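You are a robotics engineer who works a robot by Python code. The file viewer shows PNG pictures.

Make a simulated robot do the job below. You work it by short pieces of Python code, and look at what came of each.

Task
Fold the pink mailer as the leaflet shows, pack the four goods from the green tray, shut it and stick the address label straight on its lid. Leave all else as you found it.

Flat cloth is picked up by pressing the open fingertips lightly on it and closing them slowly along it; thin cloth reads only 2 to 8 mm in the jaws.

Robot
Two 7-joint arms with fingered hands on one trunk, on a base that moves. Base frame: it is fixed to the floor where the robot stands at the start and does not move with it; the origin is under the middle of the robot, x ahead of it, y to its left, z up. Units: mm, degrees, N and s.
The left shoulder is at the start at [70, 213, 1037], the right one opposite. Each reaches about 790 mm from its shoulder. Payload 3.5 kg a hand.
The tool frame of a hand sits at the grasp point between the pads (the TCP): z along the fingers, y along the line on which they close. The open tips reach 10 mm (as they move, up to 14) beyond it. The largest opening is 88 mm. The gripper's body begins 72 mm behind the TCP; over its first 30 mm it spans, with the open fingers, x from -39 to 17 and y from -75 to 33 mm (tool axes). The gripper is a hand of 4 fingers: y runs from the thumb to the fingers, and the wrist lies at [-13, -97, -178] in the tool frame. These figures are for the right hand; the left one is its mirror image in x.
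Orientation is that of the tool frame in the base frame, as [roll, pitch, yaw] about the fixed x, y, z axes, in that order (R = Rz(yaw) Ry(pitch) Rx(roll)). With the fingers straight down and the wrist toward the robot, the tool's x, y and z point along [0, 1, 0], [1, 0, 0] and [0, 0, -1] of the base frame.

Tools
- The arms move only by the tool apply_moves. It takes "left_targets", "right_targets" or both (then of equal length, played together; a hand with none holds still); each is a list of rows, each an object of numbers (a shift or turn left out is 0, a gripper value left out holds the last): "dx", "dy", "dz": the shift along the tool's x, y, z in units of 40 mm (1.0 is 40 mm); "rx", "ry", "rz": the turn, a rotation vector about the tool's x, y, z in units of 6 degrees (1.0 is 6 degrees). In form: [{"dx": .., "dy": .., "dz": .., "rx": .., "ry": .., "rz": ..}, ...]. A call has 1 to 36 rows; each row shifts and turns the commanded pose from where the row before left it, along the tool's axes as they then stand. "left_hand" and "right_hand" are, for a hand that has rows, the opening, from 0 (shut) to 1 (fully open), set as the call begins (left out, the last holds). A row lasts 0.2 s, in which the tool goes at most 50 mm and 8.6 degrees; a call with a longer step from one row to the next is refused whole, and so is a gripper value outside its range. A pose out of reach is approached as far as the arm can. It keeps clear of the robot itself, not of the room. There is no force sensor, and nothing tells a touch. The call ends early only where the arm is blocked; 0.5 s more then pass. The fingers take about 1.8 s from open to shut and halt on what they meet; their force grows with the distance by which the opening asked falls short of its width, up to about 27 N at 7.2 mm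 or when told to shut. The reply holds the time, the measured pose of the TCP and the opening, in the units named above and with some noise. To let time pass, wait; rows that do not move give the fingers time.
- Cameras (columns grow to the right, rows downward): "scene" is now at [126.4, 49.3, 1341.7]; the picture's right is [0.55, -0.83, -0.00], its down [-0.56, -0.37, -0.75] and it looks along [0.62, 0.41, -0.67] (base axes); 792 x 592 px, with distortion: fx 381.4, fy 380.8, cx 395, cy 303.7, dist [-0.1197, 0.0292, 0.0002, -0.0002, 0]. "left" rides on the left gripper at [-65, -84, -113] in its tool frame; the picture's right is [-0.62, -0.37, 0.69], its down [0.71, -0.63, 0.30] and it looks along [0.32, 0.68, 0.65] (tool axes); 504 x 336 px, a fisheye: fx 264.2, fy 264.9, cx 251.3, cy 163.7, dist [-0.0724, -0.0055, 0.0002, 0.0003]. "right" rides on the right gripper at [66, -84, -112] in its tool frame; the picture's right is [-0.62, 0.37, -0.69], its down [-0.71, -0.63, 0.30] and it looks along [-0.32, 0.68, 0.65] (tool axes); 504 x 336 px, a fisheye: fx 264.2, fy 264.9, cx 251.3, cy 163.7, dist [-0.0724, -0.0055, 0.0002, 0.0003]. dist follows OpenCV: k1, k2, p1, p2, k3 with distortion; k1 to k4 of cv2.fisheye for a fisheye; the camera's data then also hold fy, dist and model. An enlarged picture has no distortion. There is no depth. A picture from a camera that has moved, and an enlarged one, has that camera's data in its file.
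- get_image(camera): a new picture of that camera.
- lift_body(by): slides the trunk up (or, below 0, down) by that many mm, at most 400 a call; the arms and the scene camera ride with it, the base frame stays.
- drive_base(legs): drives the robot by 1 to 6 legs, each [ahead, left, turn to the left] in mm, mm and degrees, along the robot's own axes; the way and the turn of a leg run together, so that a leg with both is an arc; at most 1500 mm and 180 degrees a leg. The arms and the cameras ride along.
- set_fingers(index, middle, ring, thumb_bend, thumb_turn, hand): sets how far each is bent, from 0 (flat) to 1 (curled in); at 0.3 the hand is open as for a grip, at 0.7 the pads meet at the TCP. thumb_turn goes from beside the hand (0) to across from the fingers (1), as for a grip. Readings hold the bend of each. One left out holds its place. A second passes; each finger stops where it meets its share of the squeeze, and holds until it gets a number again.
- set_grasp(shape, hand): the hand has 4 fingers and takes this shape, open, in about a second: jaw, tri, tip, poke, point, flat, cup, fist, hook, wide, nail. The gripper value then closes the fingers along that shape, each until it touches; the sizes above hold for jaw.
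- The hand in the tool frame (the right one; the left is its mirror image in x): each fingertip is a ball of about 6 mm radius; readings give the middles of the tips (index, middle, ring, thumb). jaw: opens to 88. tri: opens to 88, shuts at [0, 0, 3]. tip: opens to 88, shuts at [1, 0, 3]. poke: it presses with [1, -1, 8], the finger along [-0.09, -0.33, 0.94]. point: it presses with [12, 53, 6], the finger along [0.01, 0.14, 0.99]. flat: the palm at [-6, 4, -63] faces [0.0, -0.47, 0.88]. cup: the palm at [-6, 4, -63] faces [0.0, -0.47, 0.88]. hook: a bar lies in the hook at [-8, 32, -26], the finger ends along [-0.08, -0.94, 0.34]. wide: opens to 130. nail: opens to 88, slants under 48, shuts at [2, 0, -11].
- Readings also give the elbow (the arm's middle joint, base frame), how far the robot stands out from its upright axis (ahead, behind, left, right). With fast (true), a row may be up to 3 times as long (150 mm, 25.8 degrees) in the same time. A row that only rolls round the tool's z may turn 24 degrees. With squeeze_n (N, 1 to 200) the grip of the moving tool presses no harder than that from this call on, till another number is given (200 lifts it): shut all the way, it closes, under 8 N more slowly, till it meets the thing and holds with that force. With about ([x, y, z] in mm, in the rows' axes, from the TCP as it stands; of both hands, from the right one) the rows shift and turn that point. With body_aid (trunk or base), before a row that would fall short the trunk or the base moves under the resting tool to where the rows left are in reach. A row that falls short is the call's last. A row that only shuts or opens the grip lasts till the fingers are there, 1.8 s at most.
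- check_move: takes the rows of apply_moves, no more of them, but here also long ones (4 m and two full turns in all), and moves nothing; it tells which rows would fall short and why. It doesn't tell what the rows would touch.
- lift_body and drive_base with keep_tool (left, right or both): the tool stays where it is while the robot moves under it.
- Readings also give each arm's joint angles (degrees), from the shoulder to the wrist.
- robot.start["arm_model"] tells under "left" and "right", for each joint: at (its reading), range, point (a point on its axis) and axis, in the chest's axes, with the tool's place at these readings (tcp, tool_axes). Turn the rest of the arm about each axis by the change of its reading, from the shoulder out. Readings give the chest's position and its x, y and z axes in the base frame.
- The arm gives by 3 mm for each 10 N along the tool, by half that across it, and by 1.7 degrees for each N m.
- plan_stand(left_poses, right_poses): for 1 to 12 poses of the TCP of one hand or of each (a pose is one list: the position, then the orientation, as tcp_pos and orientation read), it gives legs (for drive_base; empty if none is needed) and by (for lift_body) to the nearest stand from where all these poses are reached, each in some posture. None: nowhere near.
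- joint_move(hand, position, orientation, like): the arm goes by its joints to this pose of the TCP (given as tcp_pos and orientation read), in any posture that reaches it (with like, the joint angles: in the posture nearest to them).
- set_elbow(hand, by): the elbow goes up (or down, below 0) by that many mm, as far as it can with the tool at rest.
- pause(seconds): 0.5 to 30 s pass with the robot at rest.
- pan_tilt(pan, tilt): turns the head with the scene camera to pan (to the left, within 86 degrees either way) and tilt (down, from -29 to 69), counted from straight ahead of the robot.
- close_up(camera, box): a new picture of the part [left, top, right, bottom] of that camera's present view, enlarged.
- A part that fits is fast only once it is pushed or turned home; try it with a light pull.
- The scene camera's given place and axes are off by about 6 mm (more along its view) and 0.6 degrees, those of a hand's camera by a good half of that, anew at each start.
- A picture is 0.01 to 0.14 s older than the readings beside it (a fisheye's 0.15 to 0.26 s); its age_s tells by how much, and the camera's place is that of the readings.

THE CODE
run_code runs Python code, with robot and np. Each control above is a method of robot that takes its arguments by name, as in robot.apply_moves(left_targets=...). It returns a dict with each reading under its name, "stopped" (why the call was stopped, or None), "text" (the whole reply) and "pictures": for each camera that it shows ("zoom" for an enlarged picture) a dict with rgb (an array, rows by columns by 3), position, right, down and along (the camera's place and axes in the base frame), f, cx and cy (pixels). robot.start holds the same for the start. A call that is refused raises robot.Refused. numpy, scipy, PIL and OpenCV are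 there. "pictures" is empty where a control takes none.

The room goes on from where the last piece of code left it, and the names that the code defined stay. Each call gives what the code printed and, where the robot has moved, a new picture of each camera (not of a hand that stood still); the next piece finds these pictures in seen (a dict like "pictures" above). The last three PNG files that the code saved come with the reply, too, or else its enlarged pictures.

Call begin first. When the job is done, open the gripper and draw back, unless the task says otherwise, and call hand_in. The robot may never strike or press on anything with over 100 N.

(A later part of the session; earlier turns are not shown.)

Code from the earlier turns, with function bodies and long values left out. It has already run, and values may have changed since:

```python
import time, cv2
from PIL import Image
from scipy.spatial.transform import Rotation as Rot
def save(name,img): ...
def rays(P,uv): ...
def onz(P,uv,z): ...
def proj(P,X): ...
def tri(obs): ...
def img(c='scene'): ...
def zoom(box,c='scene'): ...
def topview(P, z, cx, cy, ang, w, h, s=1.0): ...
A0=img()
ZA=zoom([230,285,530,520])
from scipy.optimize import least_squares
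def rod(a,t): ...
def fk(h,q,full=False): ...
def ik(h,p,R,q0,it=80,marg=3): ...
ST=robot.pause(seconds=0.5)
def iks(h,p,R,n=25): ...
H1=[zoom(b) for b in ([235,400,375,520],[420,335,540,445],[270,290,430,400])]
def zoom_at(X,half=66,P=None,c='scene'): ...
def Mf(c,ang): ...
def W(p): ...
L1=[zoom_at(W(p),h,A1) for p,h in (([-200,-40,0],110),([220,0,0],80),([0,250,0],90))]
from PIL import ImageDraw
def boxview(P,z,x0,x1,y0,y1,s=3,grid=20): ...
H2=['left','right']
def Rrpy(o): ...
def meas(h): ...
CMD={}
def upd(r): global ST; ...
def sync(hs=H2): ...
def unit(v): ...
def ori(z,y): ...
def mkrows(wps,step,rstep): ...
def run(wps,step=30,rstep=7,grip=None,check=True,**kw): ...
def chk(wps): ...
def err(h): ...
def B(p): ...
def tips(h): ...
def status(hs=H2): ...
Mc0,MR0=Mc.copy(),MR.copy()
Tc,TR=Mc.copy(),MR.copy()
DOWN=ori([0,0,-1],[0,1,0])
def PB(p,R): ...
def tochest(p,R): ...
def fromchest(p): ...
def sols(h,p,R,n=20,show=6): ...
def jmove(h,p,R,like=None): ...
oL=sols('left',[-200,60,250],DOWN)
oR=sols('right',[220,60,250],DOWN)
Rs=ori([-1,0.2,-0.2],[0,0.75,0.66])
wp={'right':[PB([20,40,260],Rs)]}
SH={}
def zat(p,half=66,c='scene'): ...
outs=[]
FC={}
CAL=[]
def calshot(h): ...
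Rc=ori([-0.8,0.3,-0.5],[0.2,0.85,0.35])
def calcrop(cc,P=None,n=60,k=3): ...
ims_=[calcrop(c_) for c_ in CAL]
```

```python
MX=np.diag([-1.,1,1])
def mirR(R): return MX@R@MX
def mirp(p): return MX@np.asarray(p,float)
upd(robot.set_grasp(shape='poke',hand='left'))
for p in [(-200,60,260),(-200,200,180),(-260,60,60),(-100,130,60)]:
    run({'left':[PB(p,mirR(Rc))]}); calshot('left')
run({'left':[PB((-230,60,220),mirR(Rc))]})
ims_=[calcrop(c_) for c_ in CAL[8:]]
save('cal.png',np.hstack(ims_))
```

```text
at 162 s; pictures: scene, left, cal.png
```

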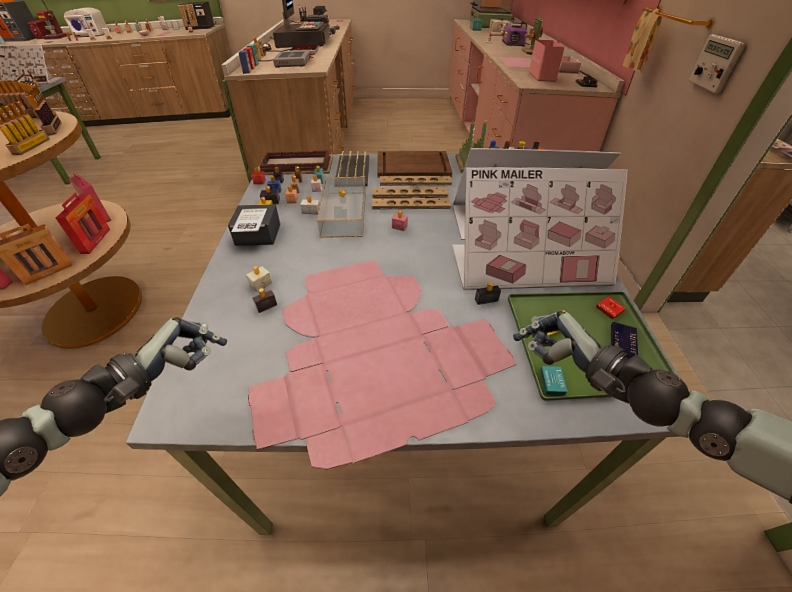

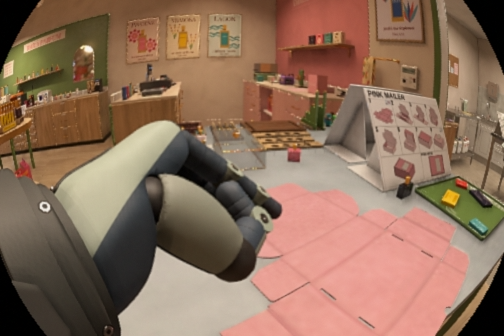

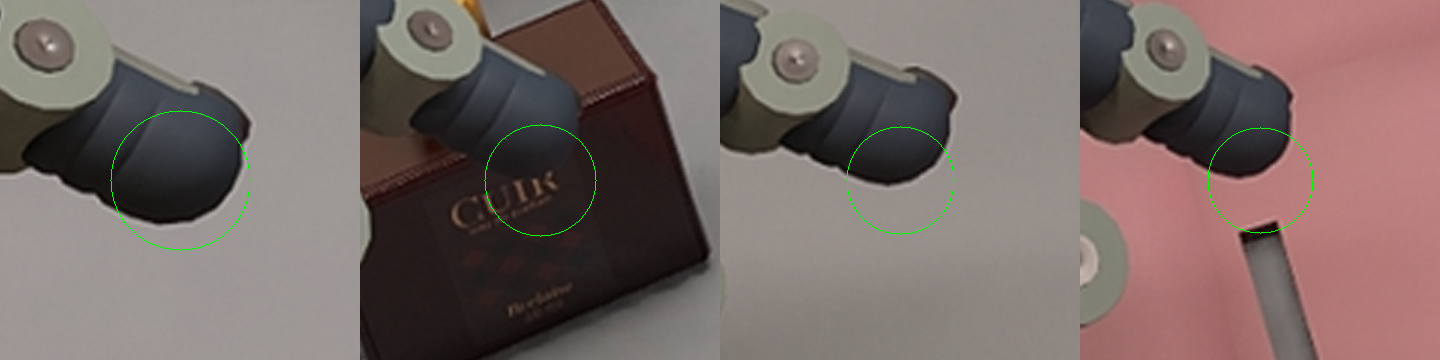

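```python
offs=[(-37,-23),(-19,-26),(-21,-44),(-21,-40),(-24,-50),(-20,-42),(-31,-45),(-30,-48),(-10,-27),(-17,-58),(-7,-49),(-23,-56)]
for c_,o in zip(CAL,offs): c_['uv']=proj(c_['P'],c_['X'])[0]+np.array(o)/3
CE={'scene':np.zeros(6),'left':np.zeros(6),'right':np.zeros(6)}
def fixP(P,e):
    A=np.c_[P['right'],P['down'],P['along']]; Q=dict(P); Q['position']=np.array(P['position'])+A@e[:3]
    A2=A@Rot.from_rotvec(np.radians(e[3:6])).as_matrix(); Q['right'],Q['down'],Q['along']=A2.T; return Q
def res(e): return np.r_[np.concatenate([(proj(fixP(c_['P'],e),c_['X'])[0]-c_['uv'])/2 for c_ in CAL]),e[:3]/6,e[3:]/0.6]
s=least_squares(res,np.zeros(6)); print(s.x.round(2).tolist(),(s.fun[:-6]*2).reshape(-1,2).round(1).tolist())
CE['scene']=s.x
def img(c='scene'):
    r=robot.get_image(camera=c); return fixP(list(r['pictures'].values())[0],CE[c])
def zoom(box,c='scene'):
    r=robot.close_up(camera=c,box=[float(b) for b in box]); return fixP(r['pictures']['zoom'],CE[c])
Hf=[fixP(p,s.x) for p in H1]; Lf=[fixP(p,s.x) for p in L1]
# table height by matching the two views
Mc,MR=Mc0.copy(),MR0.copy()
for z in [858,860,862,864,866,868]:
    o=[]
    for i,(x0,x1,y0,y1) in enumerate([(-290,-100,-150,60),(140,290,-100,100),(-170,170,150,390)]):
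        a=cv2.cvtColor(boxview(Hf[i],z,x0,x1,y0,y1,3,0),cv2.COLOR_RGB2HSV)[...,1].astype(np.float32); b=cv2.cvtColor(boxview(Lf[i],z,x0,x1,y0,y1,3,0),cv2.COLOR_RGB2HSV)[...,1].astype(np.float32)
        a=cv2.GaussianBlur(np.clip(a,20,80),(0,0),3); b=cv2.GaussianBlur(np.clip(b,20,80),(0,0),3)
        m=cv2.matchTemplate(a,b[30:-30,30:-30],cv2.TM_SQDIFF); l=cv2.minMaxLoc(m)[2]; o.append(((np.array(l)-30)/3).round(1).tolist())
    print(z,o)
Mc,MR=Tc.copy(),TR.copy()
```

```text
[-0.15, -5.89, -1.57, -0.84, 0.2, -0.09] [[2.7, -0.5], [-0.1, -0.9], [0.1, -0.1], [-1.1, 0.6], [-3.7, 0.9], [-0.6, -2.6], [3.5, -1.8], [1.7, -0.4], [-1.6, -1.0], [-0.7, 4.5], [-1.2, -0.1], [1.4, 1.9]]
858 [[0.7, 2.0], [-3.3, 3.7], [-0.7, 5.0]]
860 [[0.3, 1.3], [-2.3, 2.7], [-0.3, 3.0]]
862 [[0.3, 0.3], [-1.3, 1.3], [0.0, 0.7]]
864 [[0.0, -0.7], [-0.3, 0.0], [0.3, -1.3]]
866 [[-0.3, -1.7], [1.0, -1.0], [0.7, -3.7]]
868 [[-0.7, -2.7], [2.3, -2.3], [1.0, -5.7]]
at 162 s; pictures: none, as the robot has not moved
```

```python
ZAf=fixP(ZA,CE['scene']); A0f=fixP(A0,CE['scene'])
ZT=861.
Bq=onz(ZAf,[(299,438),(570,343),(498,206),(257,277)],863); c=Bq.mean(0); c[2]=ZT
E=onz(A0f,[(120,481),(713,464)],ZT); tang=np.degrees(np.arctan2(*(E[1]-E[0])[1::-1])); print(E,tang)
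Tc,TR=Mf(E[0]+unit(E[1]-E[0])*480,tang)
d=(Bq[1]-Bq[0]+Bq[2]-Bq[3]); ang=np.degrees(np.arctan2(d[1],d[0]))
Mc,MR=Mf(c,ang)
save('a.png',boxview(ZAf,863,-300,300,-170,400,2.5))
Mc,MR=Tc.copy(),TR.copy()
print(B(c),ang-tang)
save('b.png',boxview(A0f,ZT,-520,680,-100,800,1.2,50))
```

```text
[[ 702.2 -338.2  861. ]
 [1743.4  149.   861. ]] 25.07713285363864
[ 21.  147.4   0. ] 18.821266213499474
at 162 s; pictures: a.png, b.png
```

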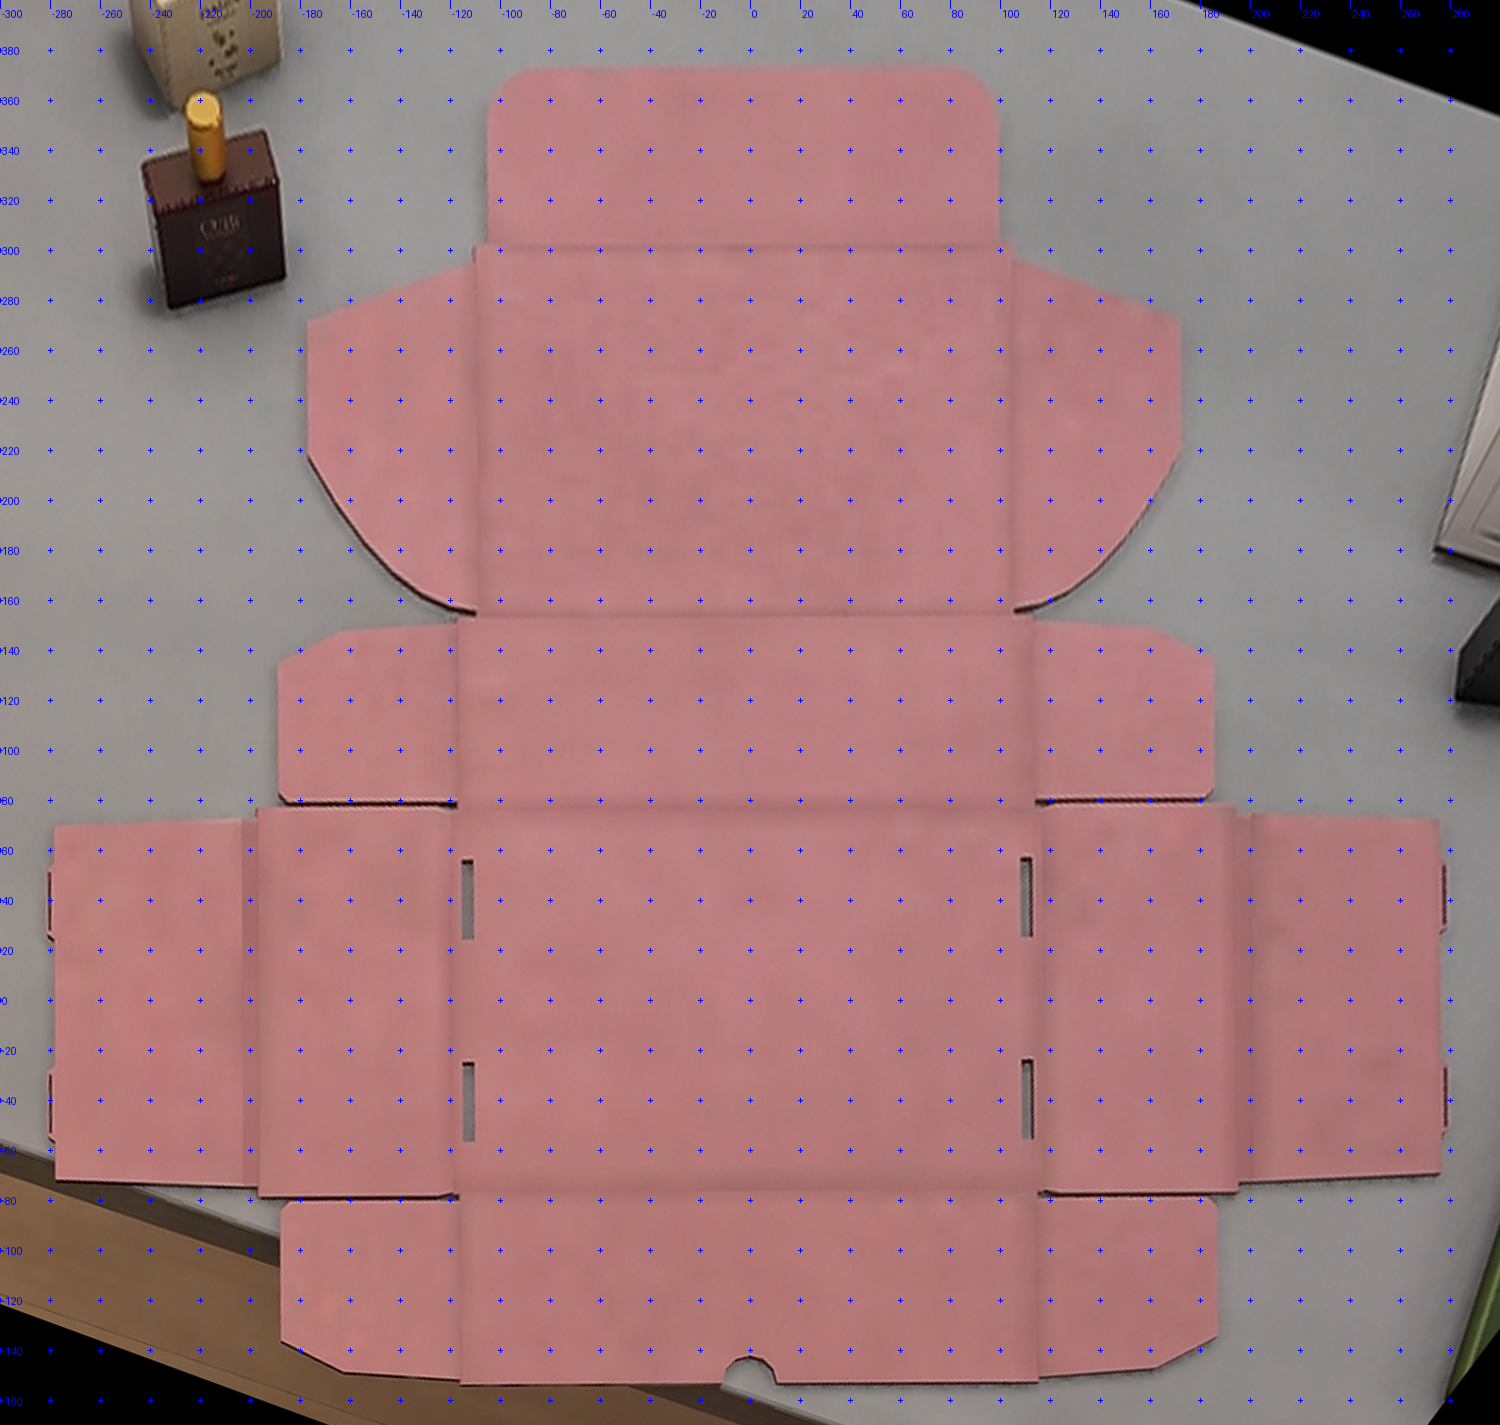

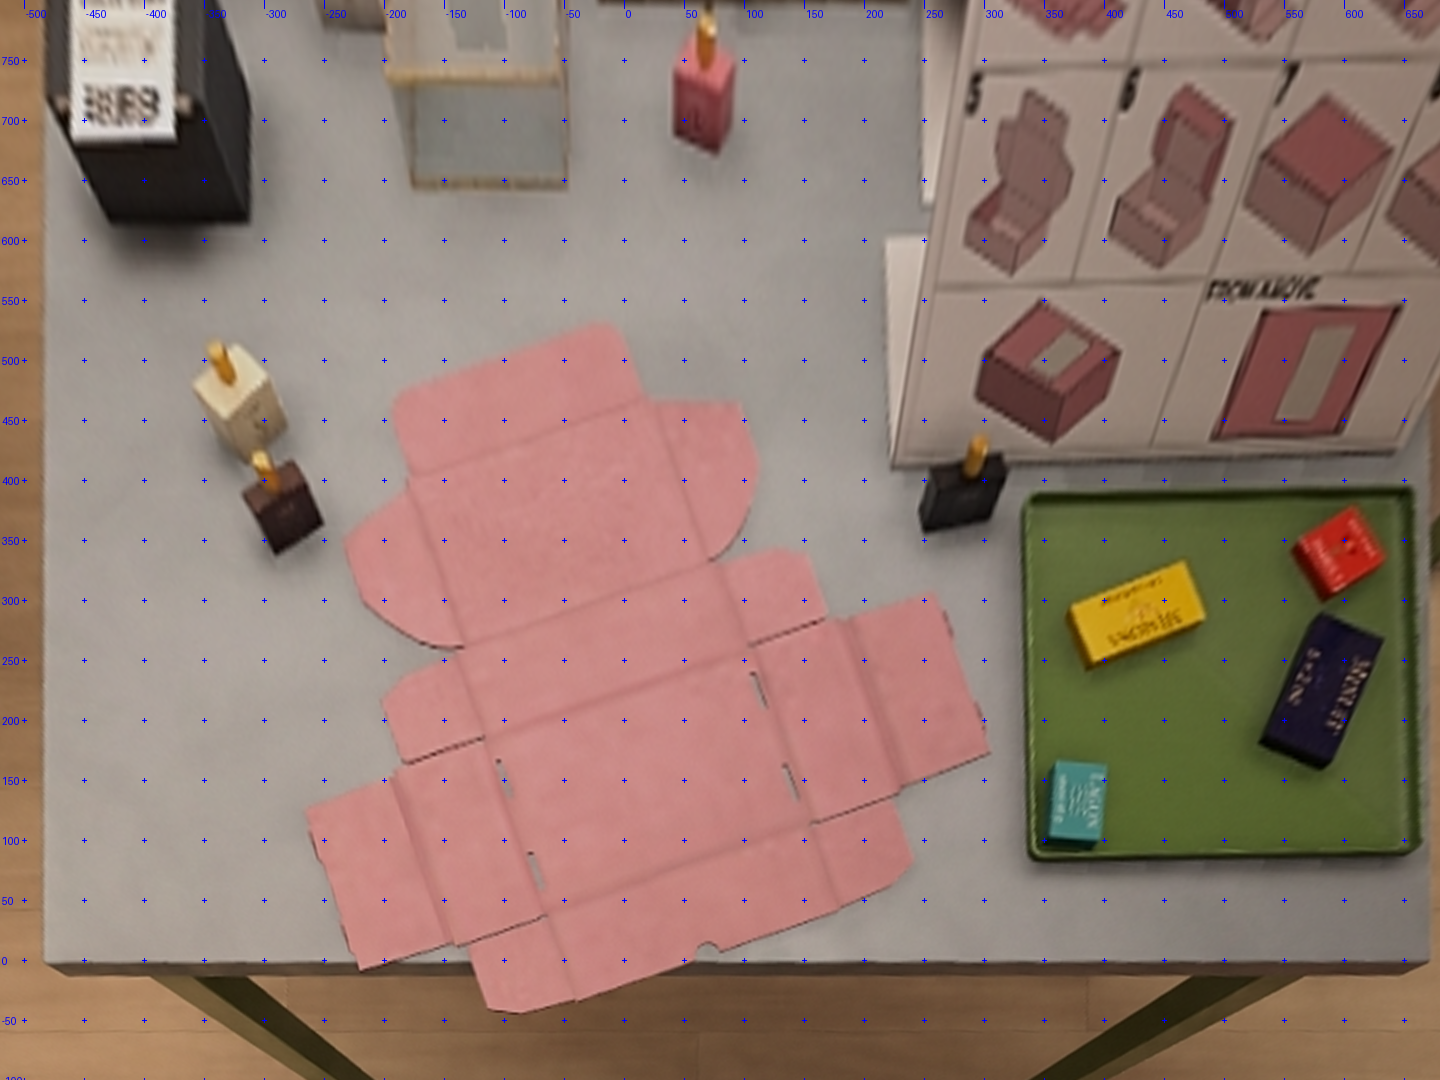

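```python
def setframe(x,y,a):
    "box frame from table coordinates"
    global Mc,MR
    Mc,MR=Mf(Tc+TR@np.array([x,y,0.]),tang+a)
def tabframe(): setframe(0,0,0)
def framepose(): 
    p=TR.T@(Mc-Tc); return p[0],p[1],np.degrees(np.arctan2(MR[1,0],MR[0,0]))-tang
setframe(20,147.4,19.0)
TIP={h:np.array(ST[h+'_fingertips'][0]) for h in H2}; print(TIP)
def TP(h,p,R,t=None):
    t=TIP[h] if t is None else np.asarray(t,float)
    return PB(np.asarray(p,float)-R@t,R)
Rp=ori([0,0,-1],[-0.6,0.8,0]); Rz=lambda a:Rot.from_euler('z',a,degrees=True).as_matrix()
Rx=lambda a:Rot.from_euler('x',a,degrees=True).as_matrix(); Ry=lambda a:Rot.from_euler('y',a,degrees=True).as_matrix()
RpR=Rz(-10)@Rp; RpL=Rz(-10)@mirR(Rp)
wp={'right':[TP('right',[85,30,120],RpR),TP('right',[85,30,20],RpR)],'left':[TP('left',[-85,30,120],RpL),TP('left',[-85,30,20],RpL)]}
print(chk(wp)); run(wp); status()
for z in [13,11,10,9,8,7,6]:
    run({'right':[TP('right',[85,30,z],RpR)],'left':[TP('left',[-85,30,z],RpL)]})
    print(z,[(tips(h)[0],err(h)[0],ST[h+'_fingertips'][0]) for h in H2])
```

```text
{'left': array([-1.8, -0.3,  2.6]), 'right': array([1.8, 0.4, 2.4])}
every row is in reach
left fingertips at the last pose, as now bent (base frame): [[1011.0, -30.0, 881.0], [1001.0, -32.0, 923.0], [988.0, -35.0, 931.0], [1014.0, -32.0, 919.0]]
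right fingertips at the last pose, as now bent (base frame): [[1133.0, 89.0, 882.0], [1139.0, 97.0, 923.0], [1146.0, 109.0, 931.0], [1135.0, 85.0, 919.0]]
left tcp [-86.2  33.7  22.5] err [-0.1  2.2 -0.1] [-0.2 -0.2 -0. ] gap 0.0 bend [0.71, 0.93, 0.95, 1.0, 1.0] 
   q [104.1  18.9  34.3  86.9  12.2   9.9 -46.6] elb [-339.4 -121.8  423.4] 
   tips [[-85.1, 32.2, 19.9], [-93.5, 37.8, 61.3], [-104.8, 44.8, 69.0], [-84.1, 28.8, 57.5]]
right tcp [89.3 32.3 24. ] err [2.5 1.9 1.6] [0.1 0.  0.1] gap 0.1 bend [0.71, 0.93, 0.95, 1.0, 1.0] 
   q [ 91.9  10.8  46.4  55.6  14.2 -16.1 -71. ] elb [ 174.4 -298.8  363.9] 
   tips [[87.5, 31.9, 21.6], [97.8, 33.1, 64.1], [111.1, 35.7, 71.3], [86.5, 26.7, 59.3]]
13 [(array([-85.8,  31.6,  12.1]), array([-0.8,  1.6, -0.9]), [-1.8, -0.3, 2.6]), (array([87. , 31.6, 12.1]), array([ 2. ,  1.6, -0.9]), [1.8, 0.4, 2.4])]
11 [(array([-85.6,  31. ,  10.4]), array([-0.6,  1. , -0.6]), [-1.8, -0.3, 2.6]), (array([86.4, 30.8, 10.8]), array([ 1.4,  0.8, -0.2]), [1.8, 0.4, 2.4])]
10 [(array([-84.7,  33.2,  10.3]), array([0.3, 3.2, 0.3]), [-1.8, -0.3, 2.6]), (array([86.6, 30.6, 10.6]), array([1.6, 0.6, 0.6]), [1.8, 0.4, 2.4])]
9 [(array([-86.5,  32.7,   9.1]), array([-1.5,  2.7,  0.1]), [-1.8, -0.3, 2.6]), (array([86.4, 30.4, 10.6]), array([1.4, 0.4, 1.6]), [1.8, 0.4, 2.4])]
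8 [(array([-84.9,  31. ,   7.7]), array([ 0.1,  1. , -0.3]), [-1.8, -0.3, 2.6]), (array([86.2, 30.3,  9.6]), array([1.2, 0.3, 1.6]), [1.8, 0.4, 2.4])]
7 [(array([-85.5,  29.5,   9. ]), array([-0. , -0.1,  1. ]), [-1.8, -0.9, 1.6]), (array([84.2, 30.4,  8.3]), array([-0.3,  0.3,  1.8]), [2.3, 0.7, 2.9])]
6 [(array([-85.5,  28. ,   9.3]), array([-0. , -0.4,  2.4]), [-2.6, -1.7, 1.7]), (array([85.4, 30. ,  8.5]), array([0. , 1.2, 1.7]), [2.0, -0.8, 1.6])]
at 171 s; pictures: scene, right, left
```

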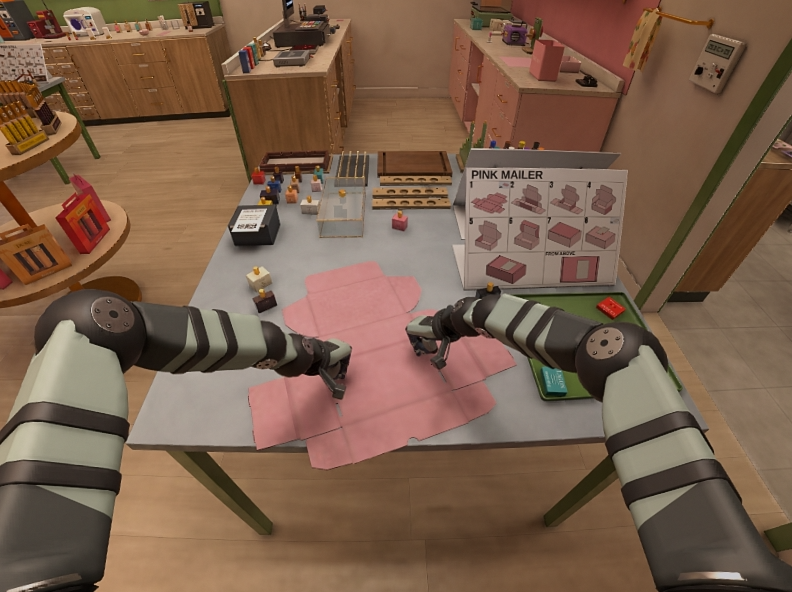

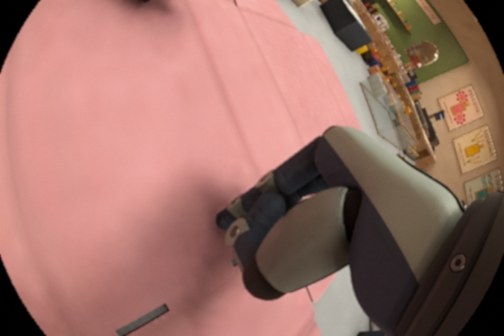

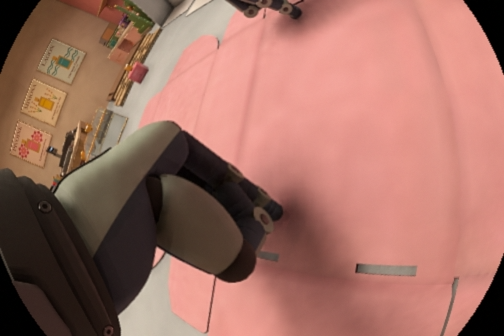

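```python
def dragpath(f0,f1,ptsR,n=6):
    "ptsR: {hand:(tip in box frame,R in box frame, R at end)}"
    wp={h:[] for h in ptsR}
    for k in range(1,n+1):
        f=np.array(f0)+(np.array(f1)-np.array(f0))*k/n; setframe(*f)
        for h,(p,R) in ptsR.items(): wp[h].append(TP(h,p,R))
    return wp
run({'right':[TP('right',[85,30,4.5],RpR)],'left':[TP('left',[-85,30,4.5],RpL)]}); status()
wp=dragpath((20,147.4,19),(5,78,0),{'right':([85,30,4.5],RpR),'left':([-85,30,4.5],RpL)})
print(chk(wp)); run(wp,step=6,rstep=1.5); status()
P=img(); save('a.png',boxview(P,863,-300,300,-170,400,2))
```

```text
left tcp [-85.9  31.4  10.5] err [ 0.1 -0.1  3.4] [-0.2 -0.3 -0. ] gap 0.0 bend [0.71, 0.93, 0.95, 1.0, 1.0] 
   q [102.2  18.3  33.9  85.6  11.   10.5 -46.9] elb [-336.8 -121.6  412.3] 
   tips [[-85.5, 28.9, 8.9], [-93.3, 35.4, 49.3], [-104.6, 42.5, 57.0], [-85.0, 25.2, 46.0]]
right tcp [86.9 31.8  9.9] err [0.1 1.4 3. ] [0.2 0.  0.1] gap 0.1 bend [0.71, 0.93, 0.95, 1.0, 1.0] 
   q [ 89.7   9.9  45.9  53.2  13.1 -16.3 -71.3] elb [ 166.7 -297.3  352.3] 
   tips [[85.4, 29.5, 7.5], [95.4, 32.5, 50.0], [108.7, 35.1, 57.2], [83.7, 27.1, 43.5]]
every row is in reach
left fingertips at the last pose, as now bent (base frame): [[1019.0, -72.0, 866.0], [1009.0, -69.0, 907.0], [996.0, -67.0, 915.0], [1021.0, -74.0, 903.0]]
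right fingertips at the last pose, as now bent (base frame): [[1174.0, 1.0, 867.0], [1181.0, 8.0, 908.0], [1191.0, 16.0, 916.0], [1173.0, -2.0, 903.0]]
left tcp [-85.8  35.2  12.1] err [0.2 3.7 5. ] [ 0.3 -0.   0.1] gap 0.0 bend [0.68, 0.93, 0.95, 1.0, 1.0] 
   q [104.   23.1  29.1  90.6   0.3   2.8 -65.9] elb [-289.4 -162.6  423.1] 
   tips [[-82.4, 36.4, 8.4], [-93.1, 38.9, 50.9], [-104.3, 45.9, 58.8], [-84.8, 28.8, 47.6]]
right tcp [86.5 30.8 11.6] err [-0.2  0.4  4.7] [ 0.1 -0.  -0.2] gap 0.1 bend [0.68, 0.93, 0.95, 1.0, 1.0] 
   q [ 94.6  21.4  52.   91.7  24.8  21.2 -52.7] elb [ 326.6 -168.   383.7] 
   tips [[84.2, 33.9, 8.8], [95.1, 31.6, 51.7], [108.3, 34.1, 58.9], [83.6, 25.5, 46.8]]
at 175 s; pictures: scene, right, left, a.png
```

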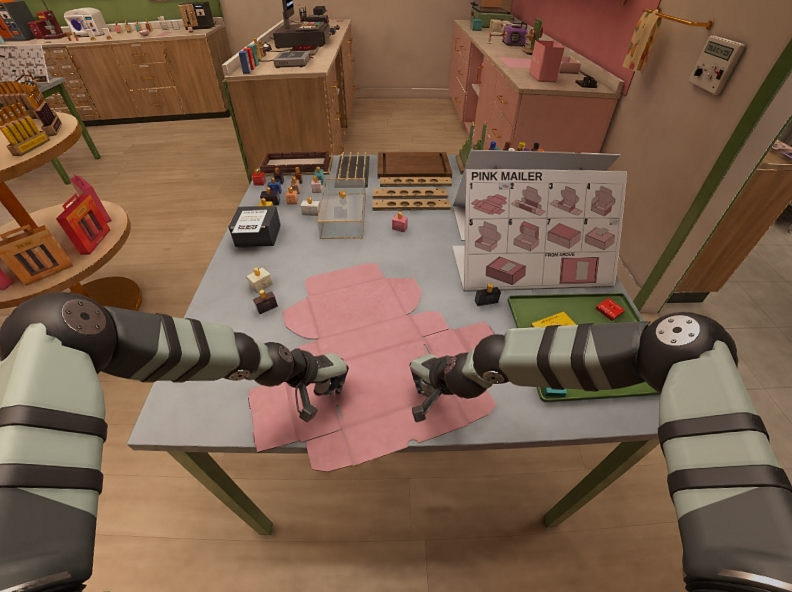

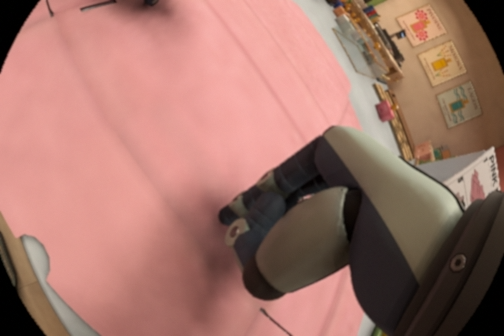

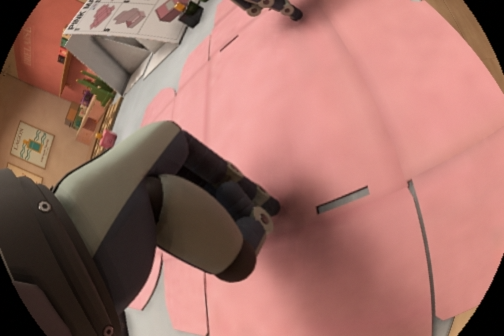

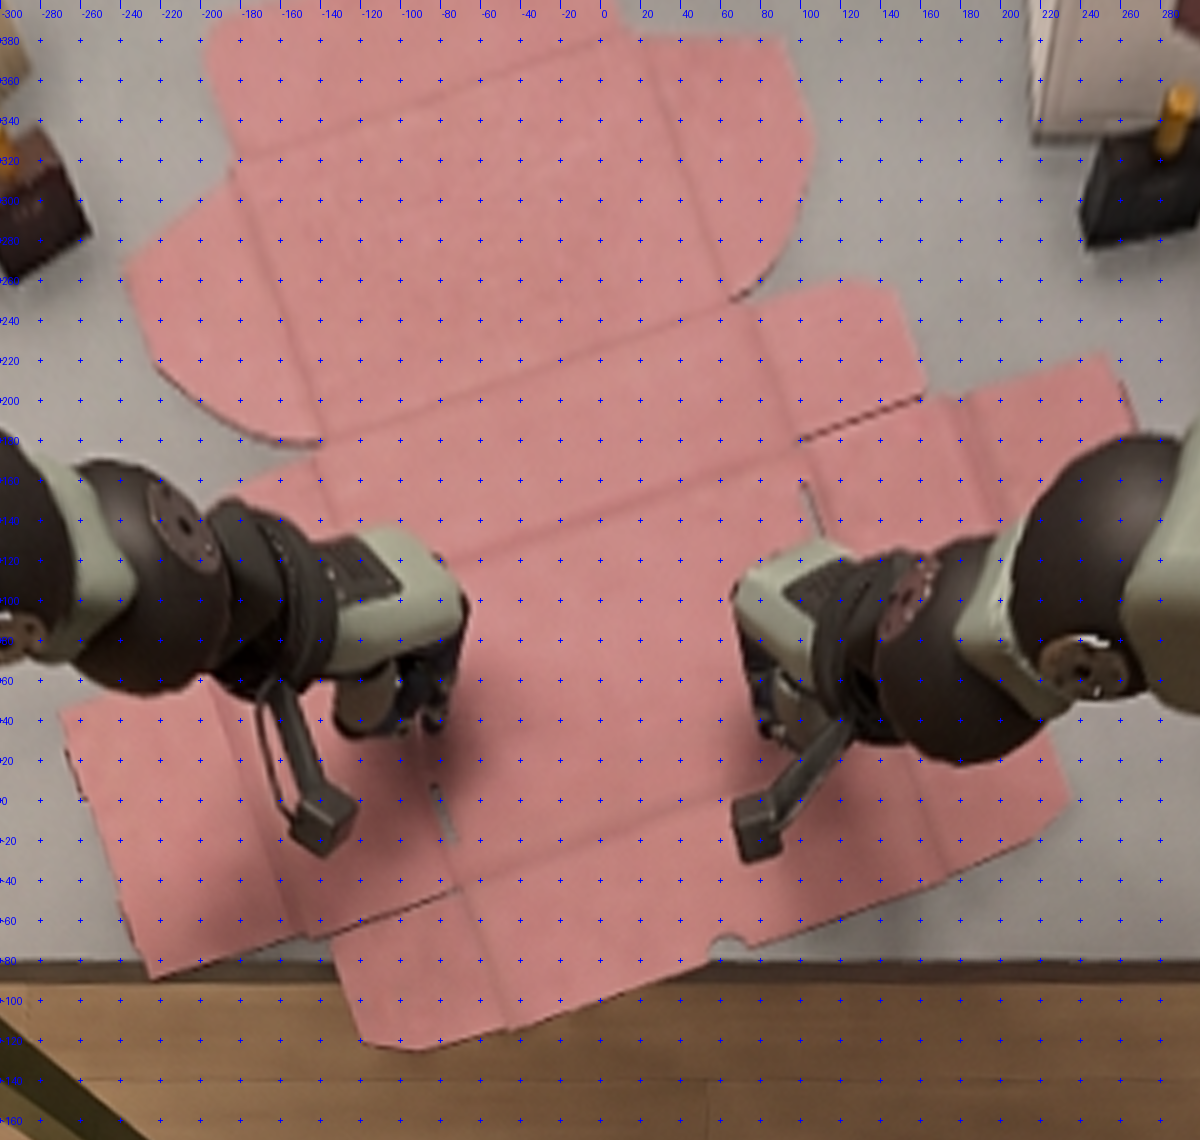

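```python
def rel(h,d):
    return (CMD[h][0]+MR@np.array(d,float),CMD[h][1])
def shape(h,s,g=None):
    upd(robot.set_grasp(shape=s,hand=h))
    if g is not None: run({h:[CMD[h]]},grip={h:g})
    TIP[h]=np.array(ST[h+'_fingertips'][0])
def fingers(h,**k):
    upd(robot.set_fingers(hand=h,**k)); TIP[h]=np.array(ST[h+'_fingertips'][0])
run({h:[rel(h,[0,0,50])] for h in H2})
for h in H2: shape(h,'jaw',1)
setframe(20,144,19)
Rj=ori([0,0,-1],[-0.3,0.95,0]); RjR=Rz(-10)@Rj; RjL=Rz(-10)@mirR(Rj)
for h in H2: TIP[h]=np.array([0,0,2.5])
run({'right':[TP('right',[75,40,50],RjR),TP('right',[75,40,15],RjR)],'left':[TP('left',[-75,40,50],RjL),TP('left',[-75,40,15],RjL)]})
run({'right':[TP('right',[75,40,5.5],RjR)],'left':[TP('left',[-75,40,5.5],RjL)]},step=4); status()
wp=dragpath((20,144,19),(15,120,12),{'right':([75,40,5.5],RjR),'left':([-75,40,5.5],RjL)},3)
run(wp,step=5,rstep=1.5); status()
P=img(); save('a.png',boxview(P,863,-300,300,-170,400,2))
```

```text
left tcp [-73.2  40.7  11.2] err [1.8 0.7 3.2] [ 0.4 -0.   0.2] gap 86.4 bend [0.32, 0.31, 0.3, 0.3, 0.97] 
   q [102.   11.6  37.   84.5  26.   18.9 -23.1] elb [-298.9 -123.4  410.5] 
   tips [[-47.9, 80.5, 8.4], [-58.5, 88.4, 8.6], [-70.3, 96.2, 11.1], [-96.2, -3.5, 10.2]]
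right tcp [75.4 41.1 11.1] err [0.4 1.1 3.1] [ 0.1 -0.2  0.2] gap 85.9 bend [0.3, 0.3, 0.3, 0.24, 0.97] 
   q [ 90.3   8.1  51.3  58.8  23.8   0.8 -56.2] elb [ 160.  -288.9  357.9] 
   tips [[64.5, 88.8, 9.7], [78.1, 93.0, 7.9], [91.8, 93.6, 11.3], [82.1, -8.5, 9.6]]
left tcp [-73.2  42.4  11. ] err [1.8 2.4 3. ] [ 0.7 -0.4  0.2] gap 86.9 bend [0.31, 0.3, 0.3, 0.3, 0.97] 
   q [103.3  14.2  34.3  88.6  19.   19.2 -30.5] elb [-287.7 -138.9  415.2] 
   tips [[-46.0, 83.3, 8.8], [-58.1, 90.4, 9.0], [-70.3, 98.0, 11.2], [-96.2, -1.7, 9.6]]
right tcp [76.2 40.7 10.2] err [1.2 0.7 2.2] [ 0.4 -0.  -0.1] gap 82.4 bend [0.3, 0.31, 0.3, 0.3, 0.97] 
   q [ 91.4  12.5  54.9  71.9  29.1  13.9 -48.9] elb [ 222.8 -252.9  362.5] 
   tips [[65.6, 88.4, 9.0], [79.1, 89.9, 8.1], [92.9, 93.1, 10.6], [82.7, -8.9, 8.5]]
at 186 s; pictures: scene, right, left, a.png
```

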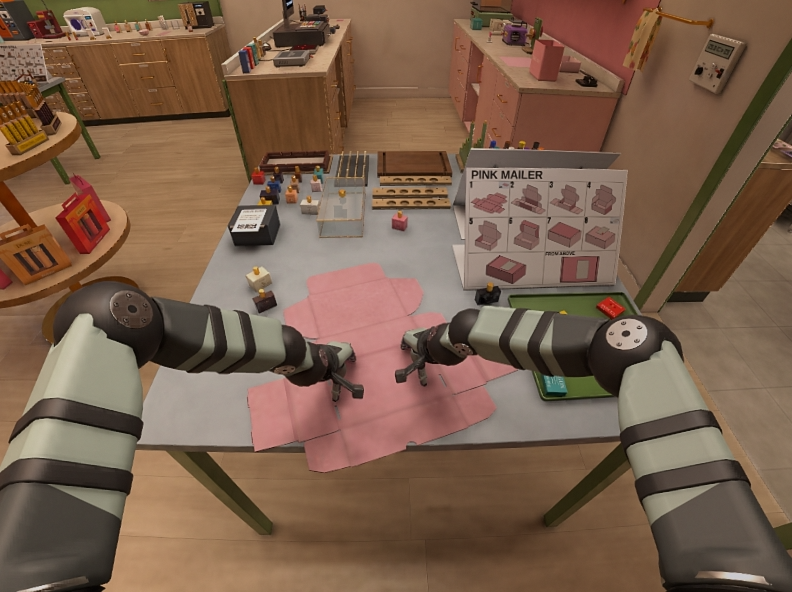

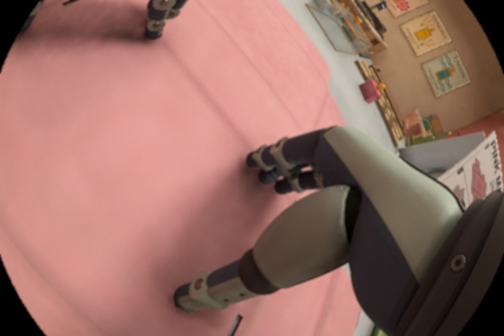

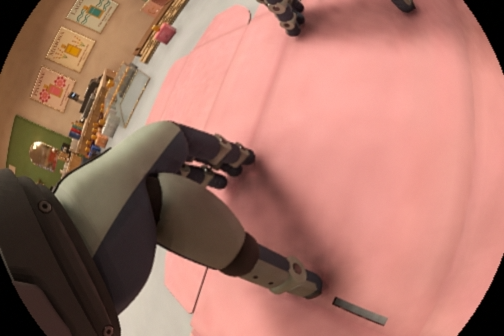

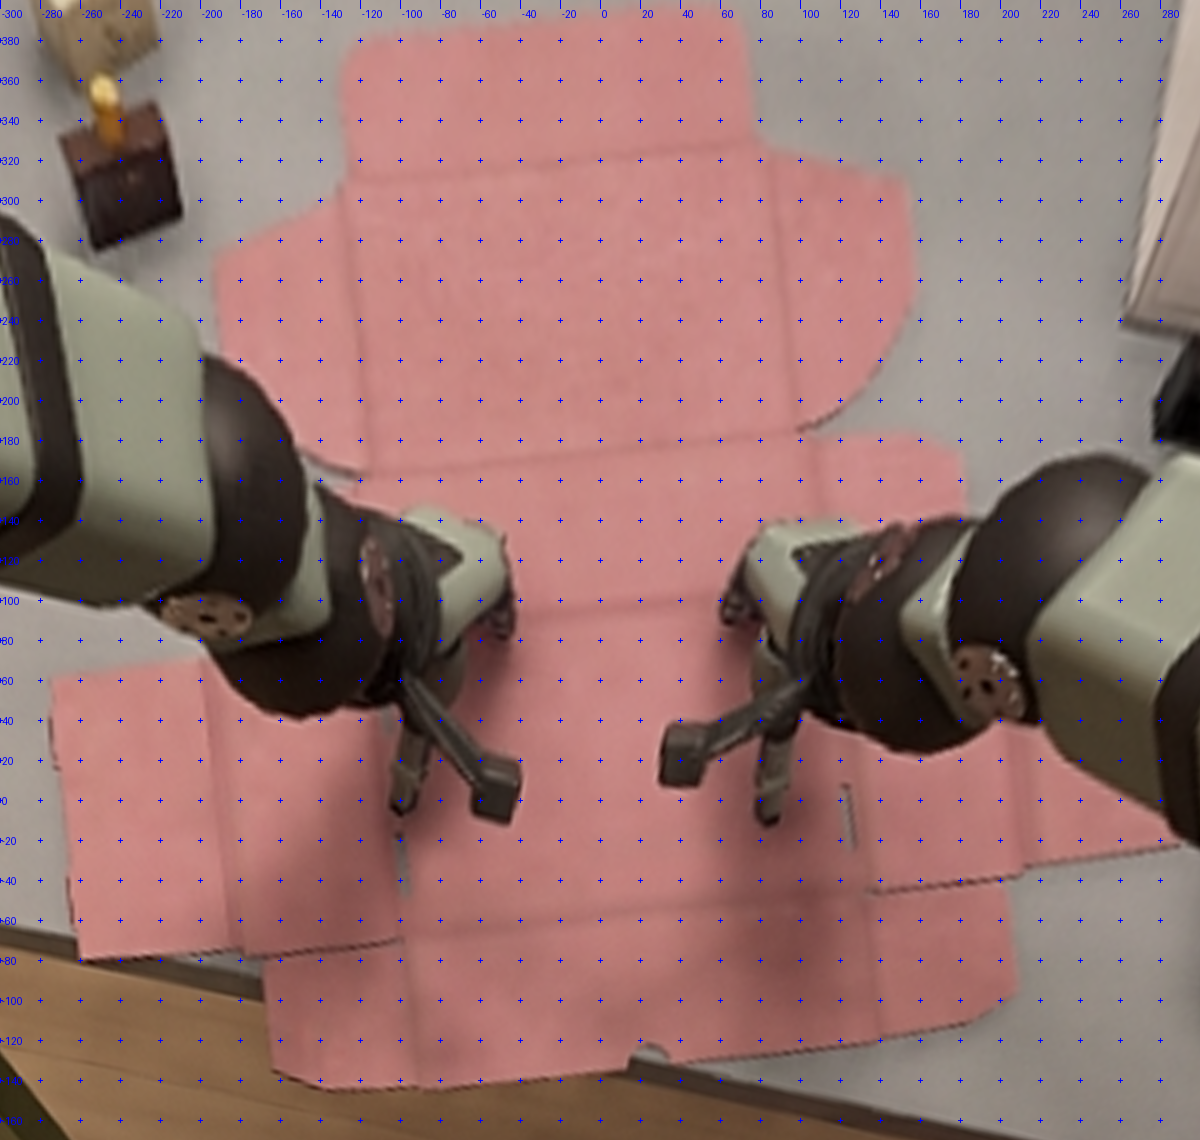

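```python
run({h:[rel(h,[0,0,120])] for h in H2})
tabframe()
run({'left':[PB([-260,60,200],ori([0,0,-1],[0.4,0.9,0]))]})
def planeview(P,O,ex,ey,x0,x1,y0,y1,s=3,grid=20):
    Wd,Hh=int((x1-x0)*s),int((y1-y0)*s); u,v=np.meshgrid(x0+np.arange(Wd)/s,y1-np.arange(Hh)/s)
    X=np.asarray(O)+u[...,None]*np.asarray(ex)+v[...,None]*np.asarray(ey)
    uv=proj(P,X.reshape(-1,3)).reshape(Hh,Wd,2).astype(np.float32)
    I=Image.fromarray(cv2.remap(np.ascontiguousarray(P['rgb']),uv[...,0],uv[...,1],cv2.INTER_CUBIC)); D=ImageDraw.Draw(I)
    if grid:
        for x in range(int(np.ceil(x0/grid))*grid,int(x1),grid):
            D.text(((x-x0)*s+2,2),str(x),fill=(0,0,255))
            for y in range(int(np.ceil(y0/grid))*grid,int(y1),grid):
                u,v=(x-x0)*s,(y1-y)*s; D.line([(u-2,v),(u+2,v)],fill=(0,255,255)); D.line([(u,v-2),(u,v+2)],fill=(0,255,255))
        for y in range(int(np.ceil(y0/grid))*grid,int(y1),grid): D.text((2,(y1-y)*s-5),str(y),fill=(0,0,255))
    return np.array(I)
cam=B(img()['position']); pt=np.array([20,40,260.]); xd=unit(cam-pt); zd=unit(np.cross([0,1,0.3],xd)); zd=-zd if zd[0]>0 else zd
Rs=ori(zd,np.cross(zd,xd))
run({'right':[PB([150,40,220],Rs),PB(pt,Rs)]})
outs=[]
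def sideshot():
    upd(robot.pause(seconds=0.5)); p,R=meas('right'); z=zoom_at(p+R@np.array([0,-25,-85]),130)
    print(ST['right_bend'],ST['right_fingertips'])
    outs.append(planeview(z,p+R[:,0]*3,-R[:,2],R[:,1],-20,220,-140,100,2.5))
sideshot()
run({'right':[CMD['right']]},grip={'right':0.05}); sideshot()
shape('right','poke'); sideshot()
shape('right','point'); sideshot()
shape('right','flat'); sideshot()
fingers('right',index=0,middle=1,ring=1,thumb_bend=1,thumb_turn=0.5); fingers('right',index=0); sideshot()
save('a.png',np.vstack([np.hstack(outs[:3]),np.hstack(outs[3:])]))
```

```text
[0.3, 0.3, 0.3, 0.3, 0.97] [[4.4, 48.7, 1.5], [-8.6, 48.9, 2.4], [-23.3, 49.8, 0.0], [0.0, -50.0, 1.4]]
[0.68, 0.67, 0.68, 0.68, 1.0] [[5.5, 8.6, 3.0], [-9.1, 9.5, 4.2], [-23.5, 8.7, 0.1], [0.5, -9.4, 2.9]]
[0.72, 0.93, 0.95, 1.0, 0.99] [[2.1, -1.8, 1.4], [-8.5, -2.3, -40.0], [-21.4, -5.8, -46.3], [5.8, -3.4, -32.3]]
[0.29, 1.0, 1.0, 0.99, 0.87] [[12.7, 51.9, 0.1], [-8.7, -6.1, -48.4], [-21.1, -8.1, -52.6], [15.3, 26.3, -22.8]]
[0.0, 0.0, 0.0, 0.32, 0.01] [[10.1, 79.0, -16.7], [-9.1, 89.6, -16.3], [-27.9, 81.8, -19.5], [31.5, 48.2, -38.6]]
[0.0, 0.87, 0.86, 1.0, 0.81] [[10.0, 80.6, -20.9], [-7.7, -18.0, -26.1], [-19.8, -21.1, -25.7], [22.7, 30.0, -31.0]]
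at 207 s; pictures: scene, right, left, a.png
```

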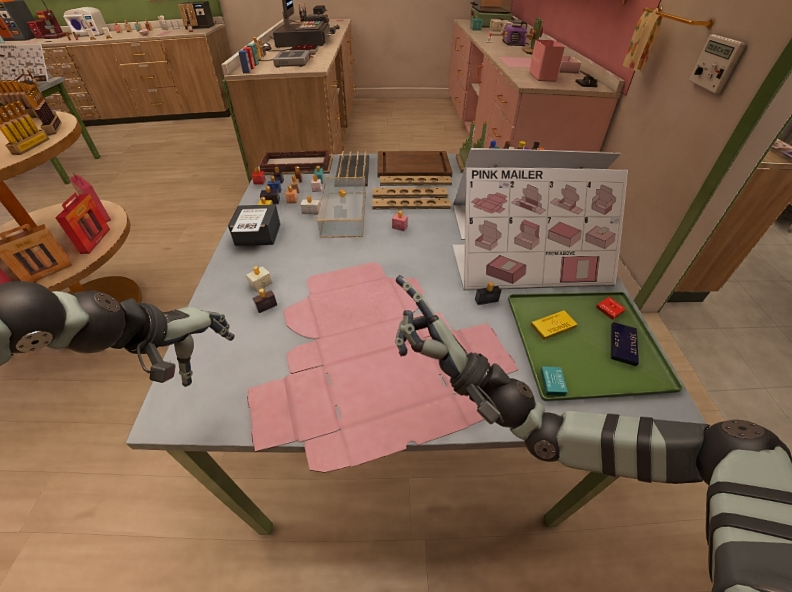

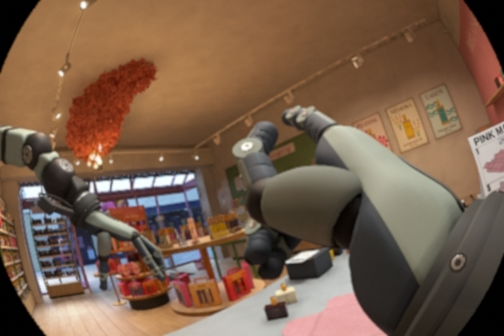

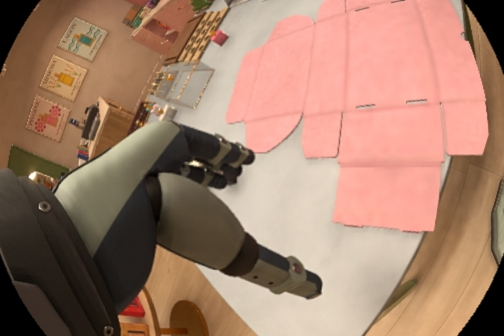

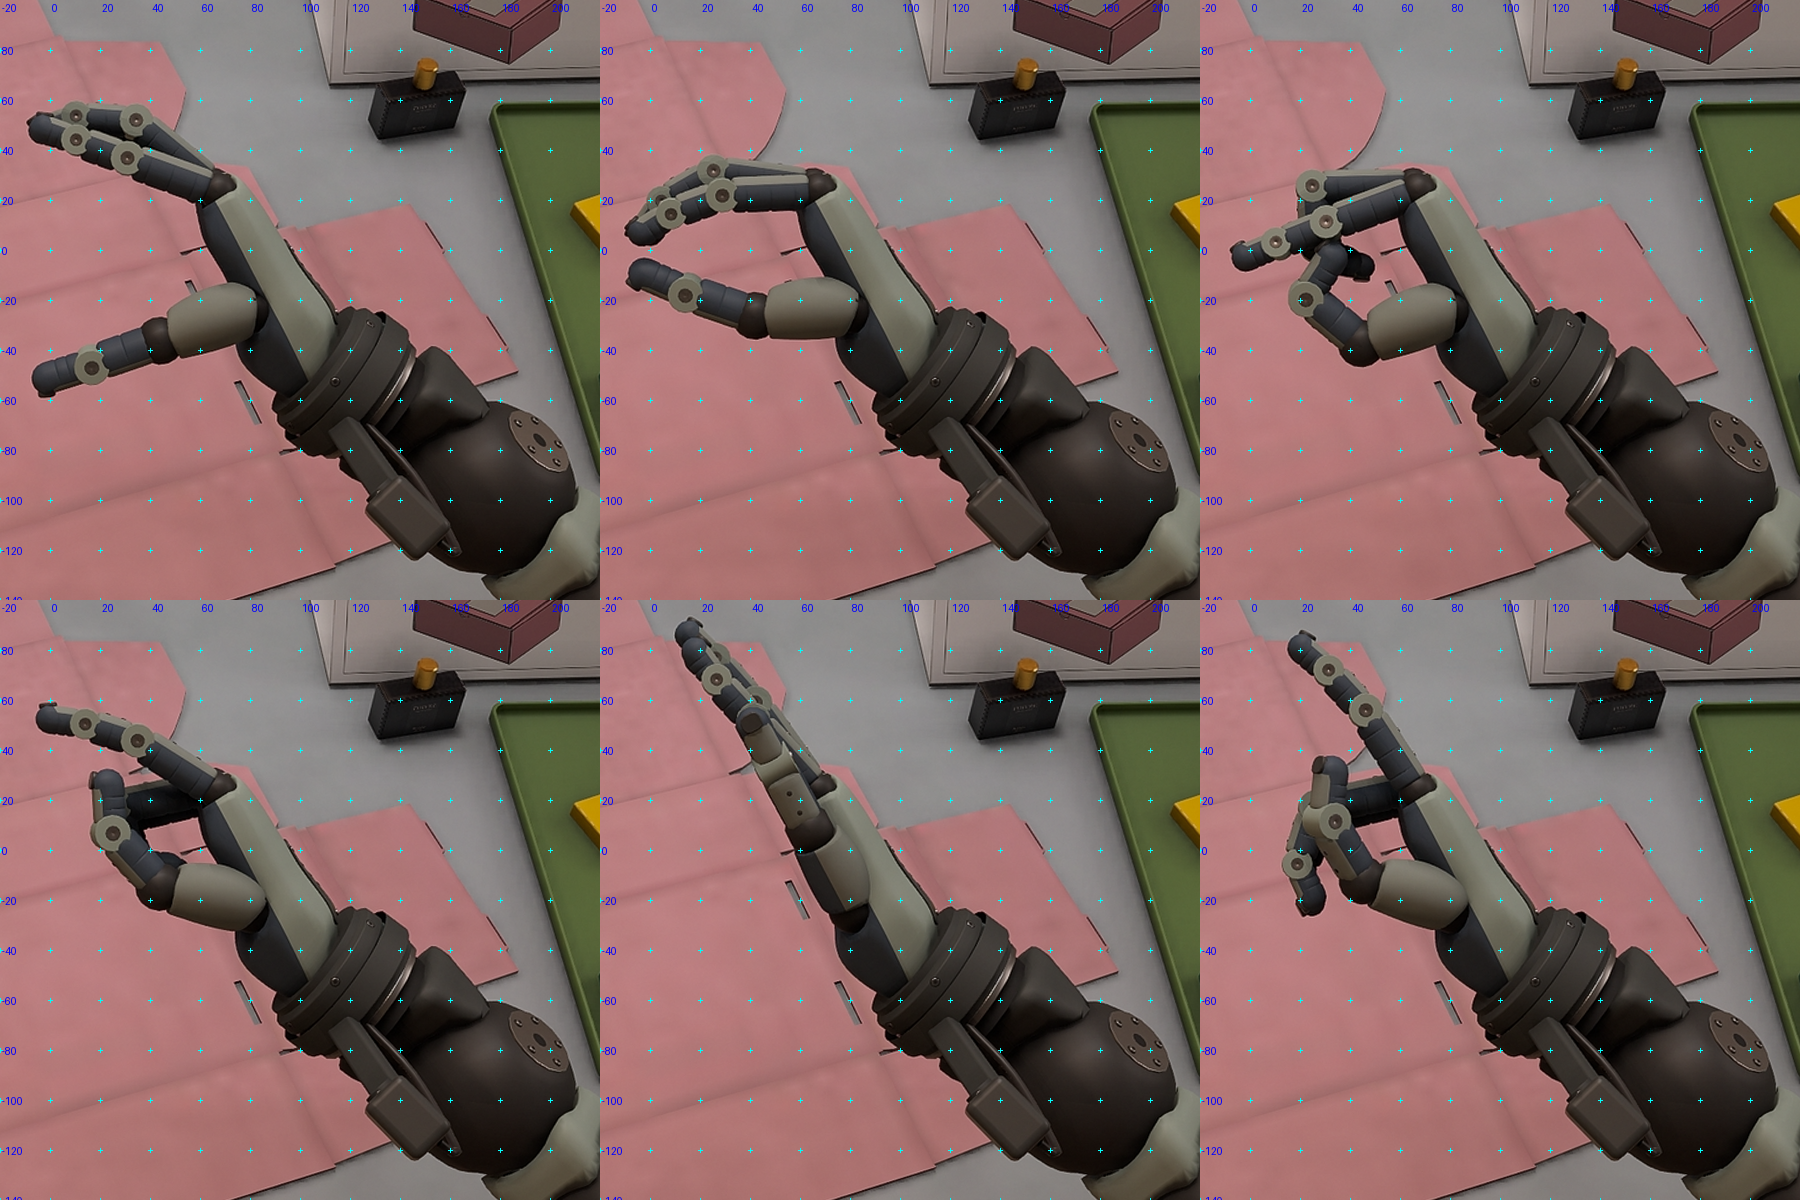

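```python
from matplotlib.path import Path as MPath
```

```text
Traceback (most recent call last):
  File "code24", line 2, in <module>
    from matplotlib.path import Path as MPath
ModuleNotFoundError: No module named 'matplotlib'
at 207 s; pictures: none, as the robot has not moved
```

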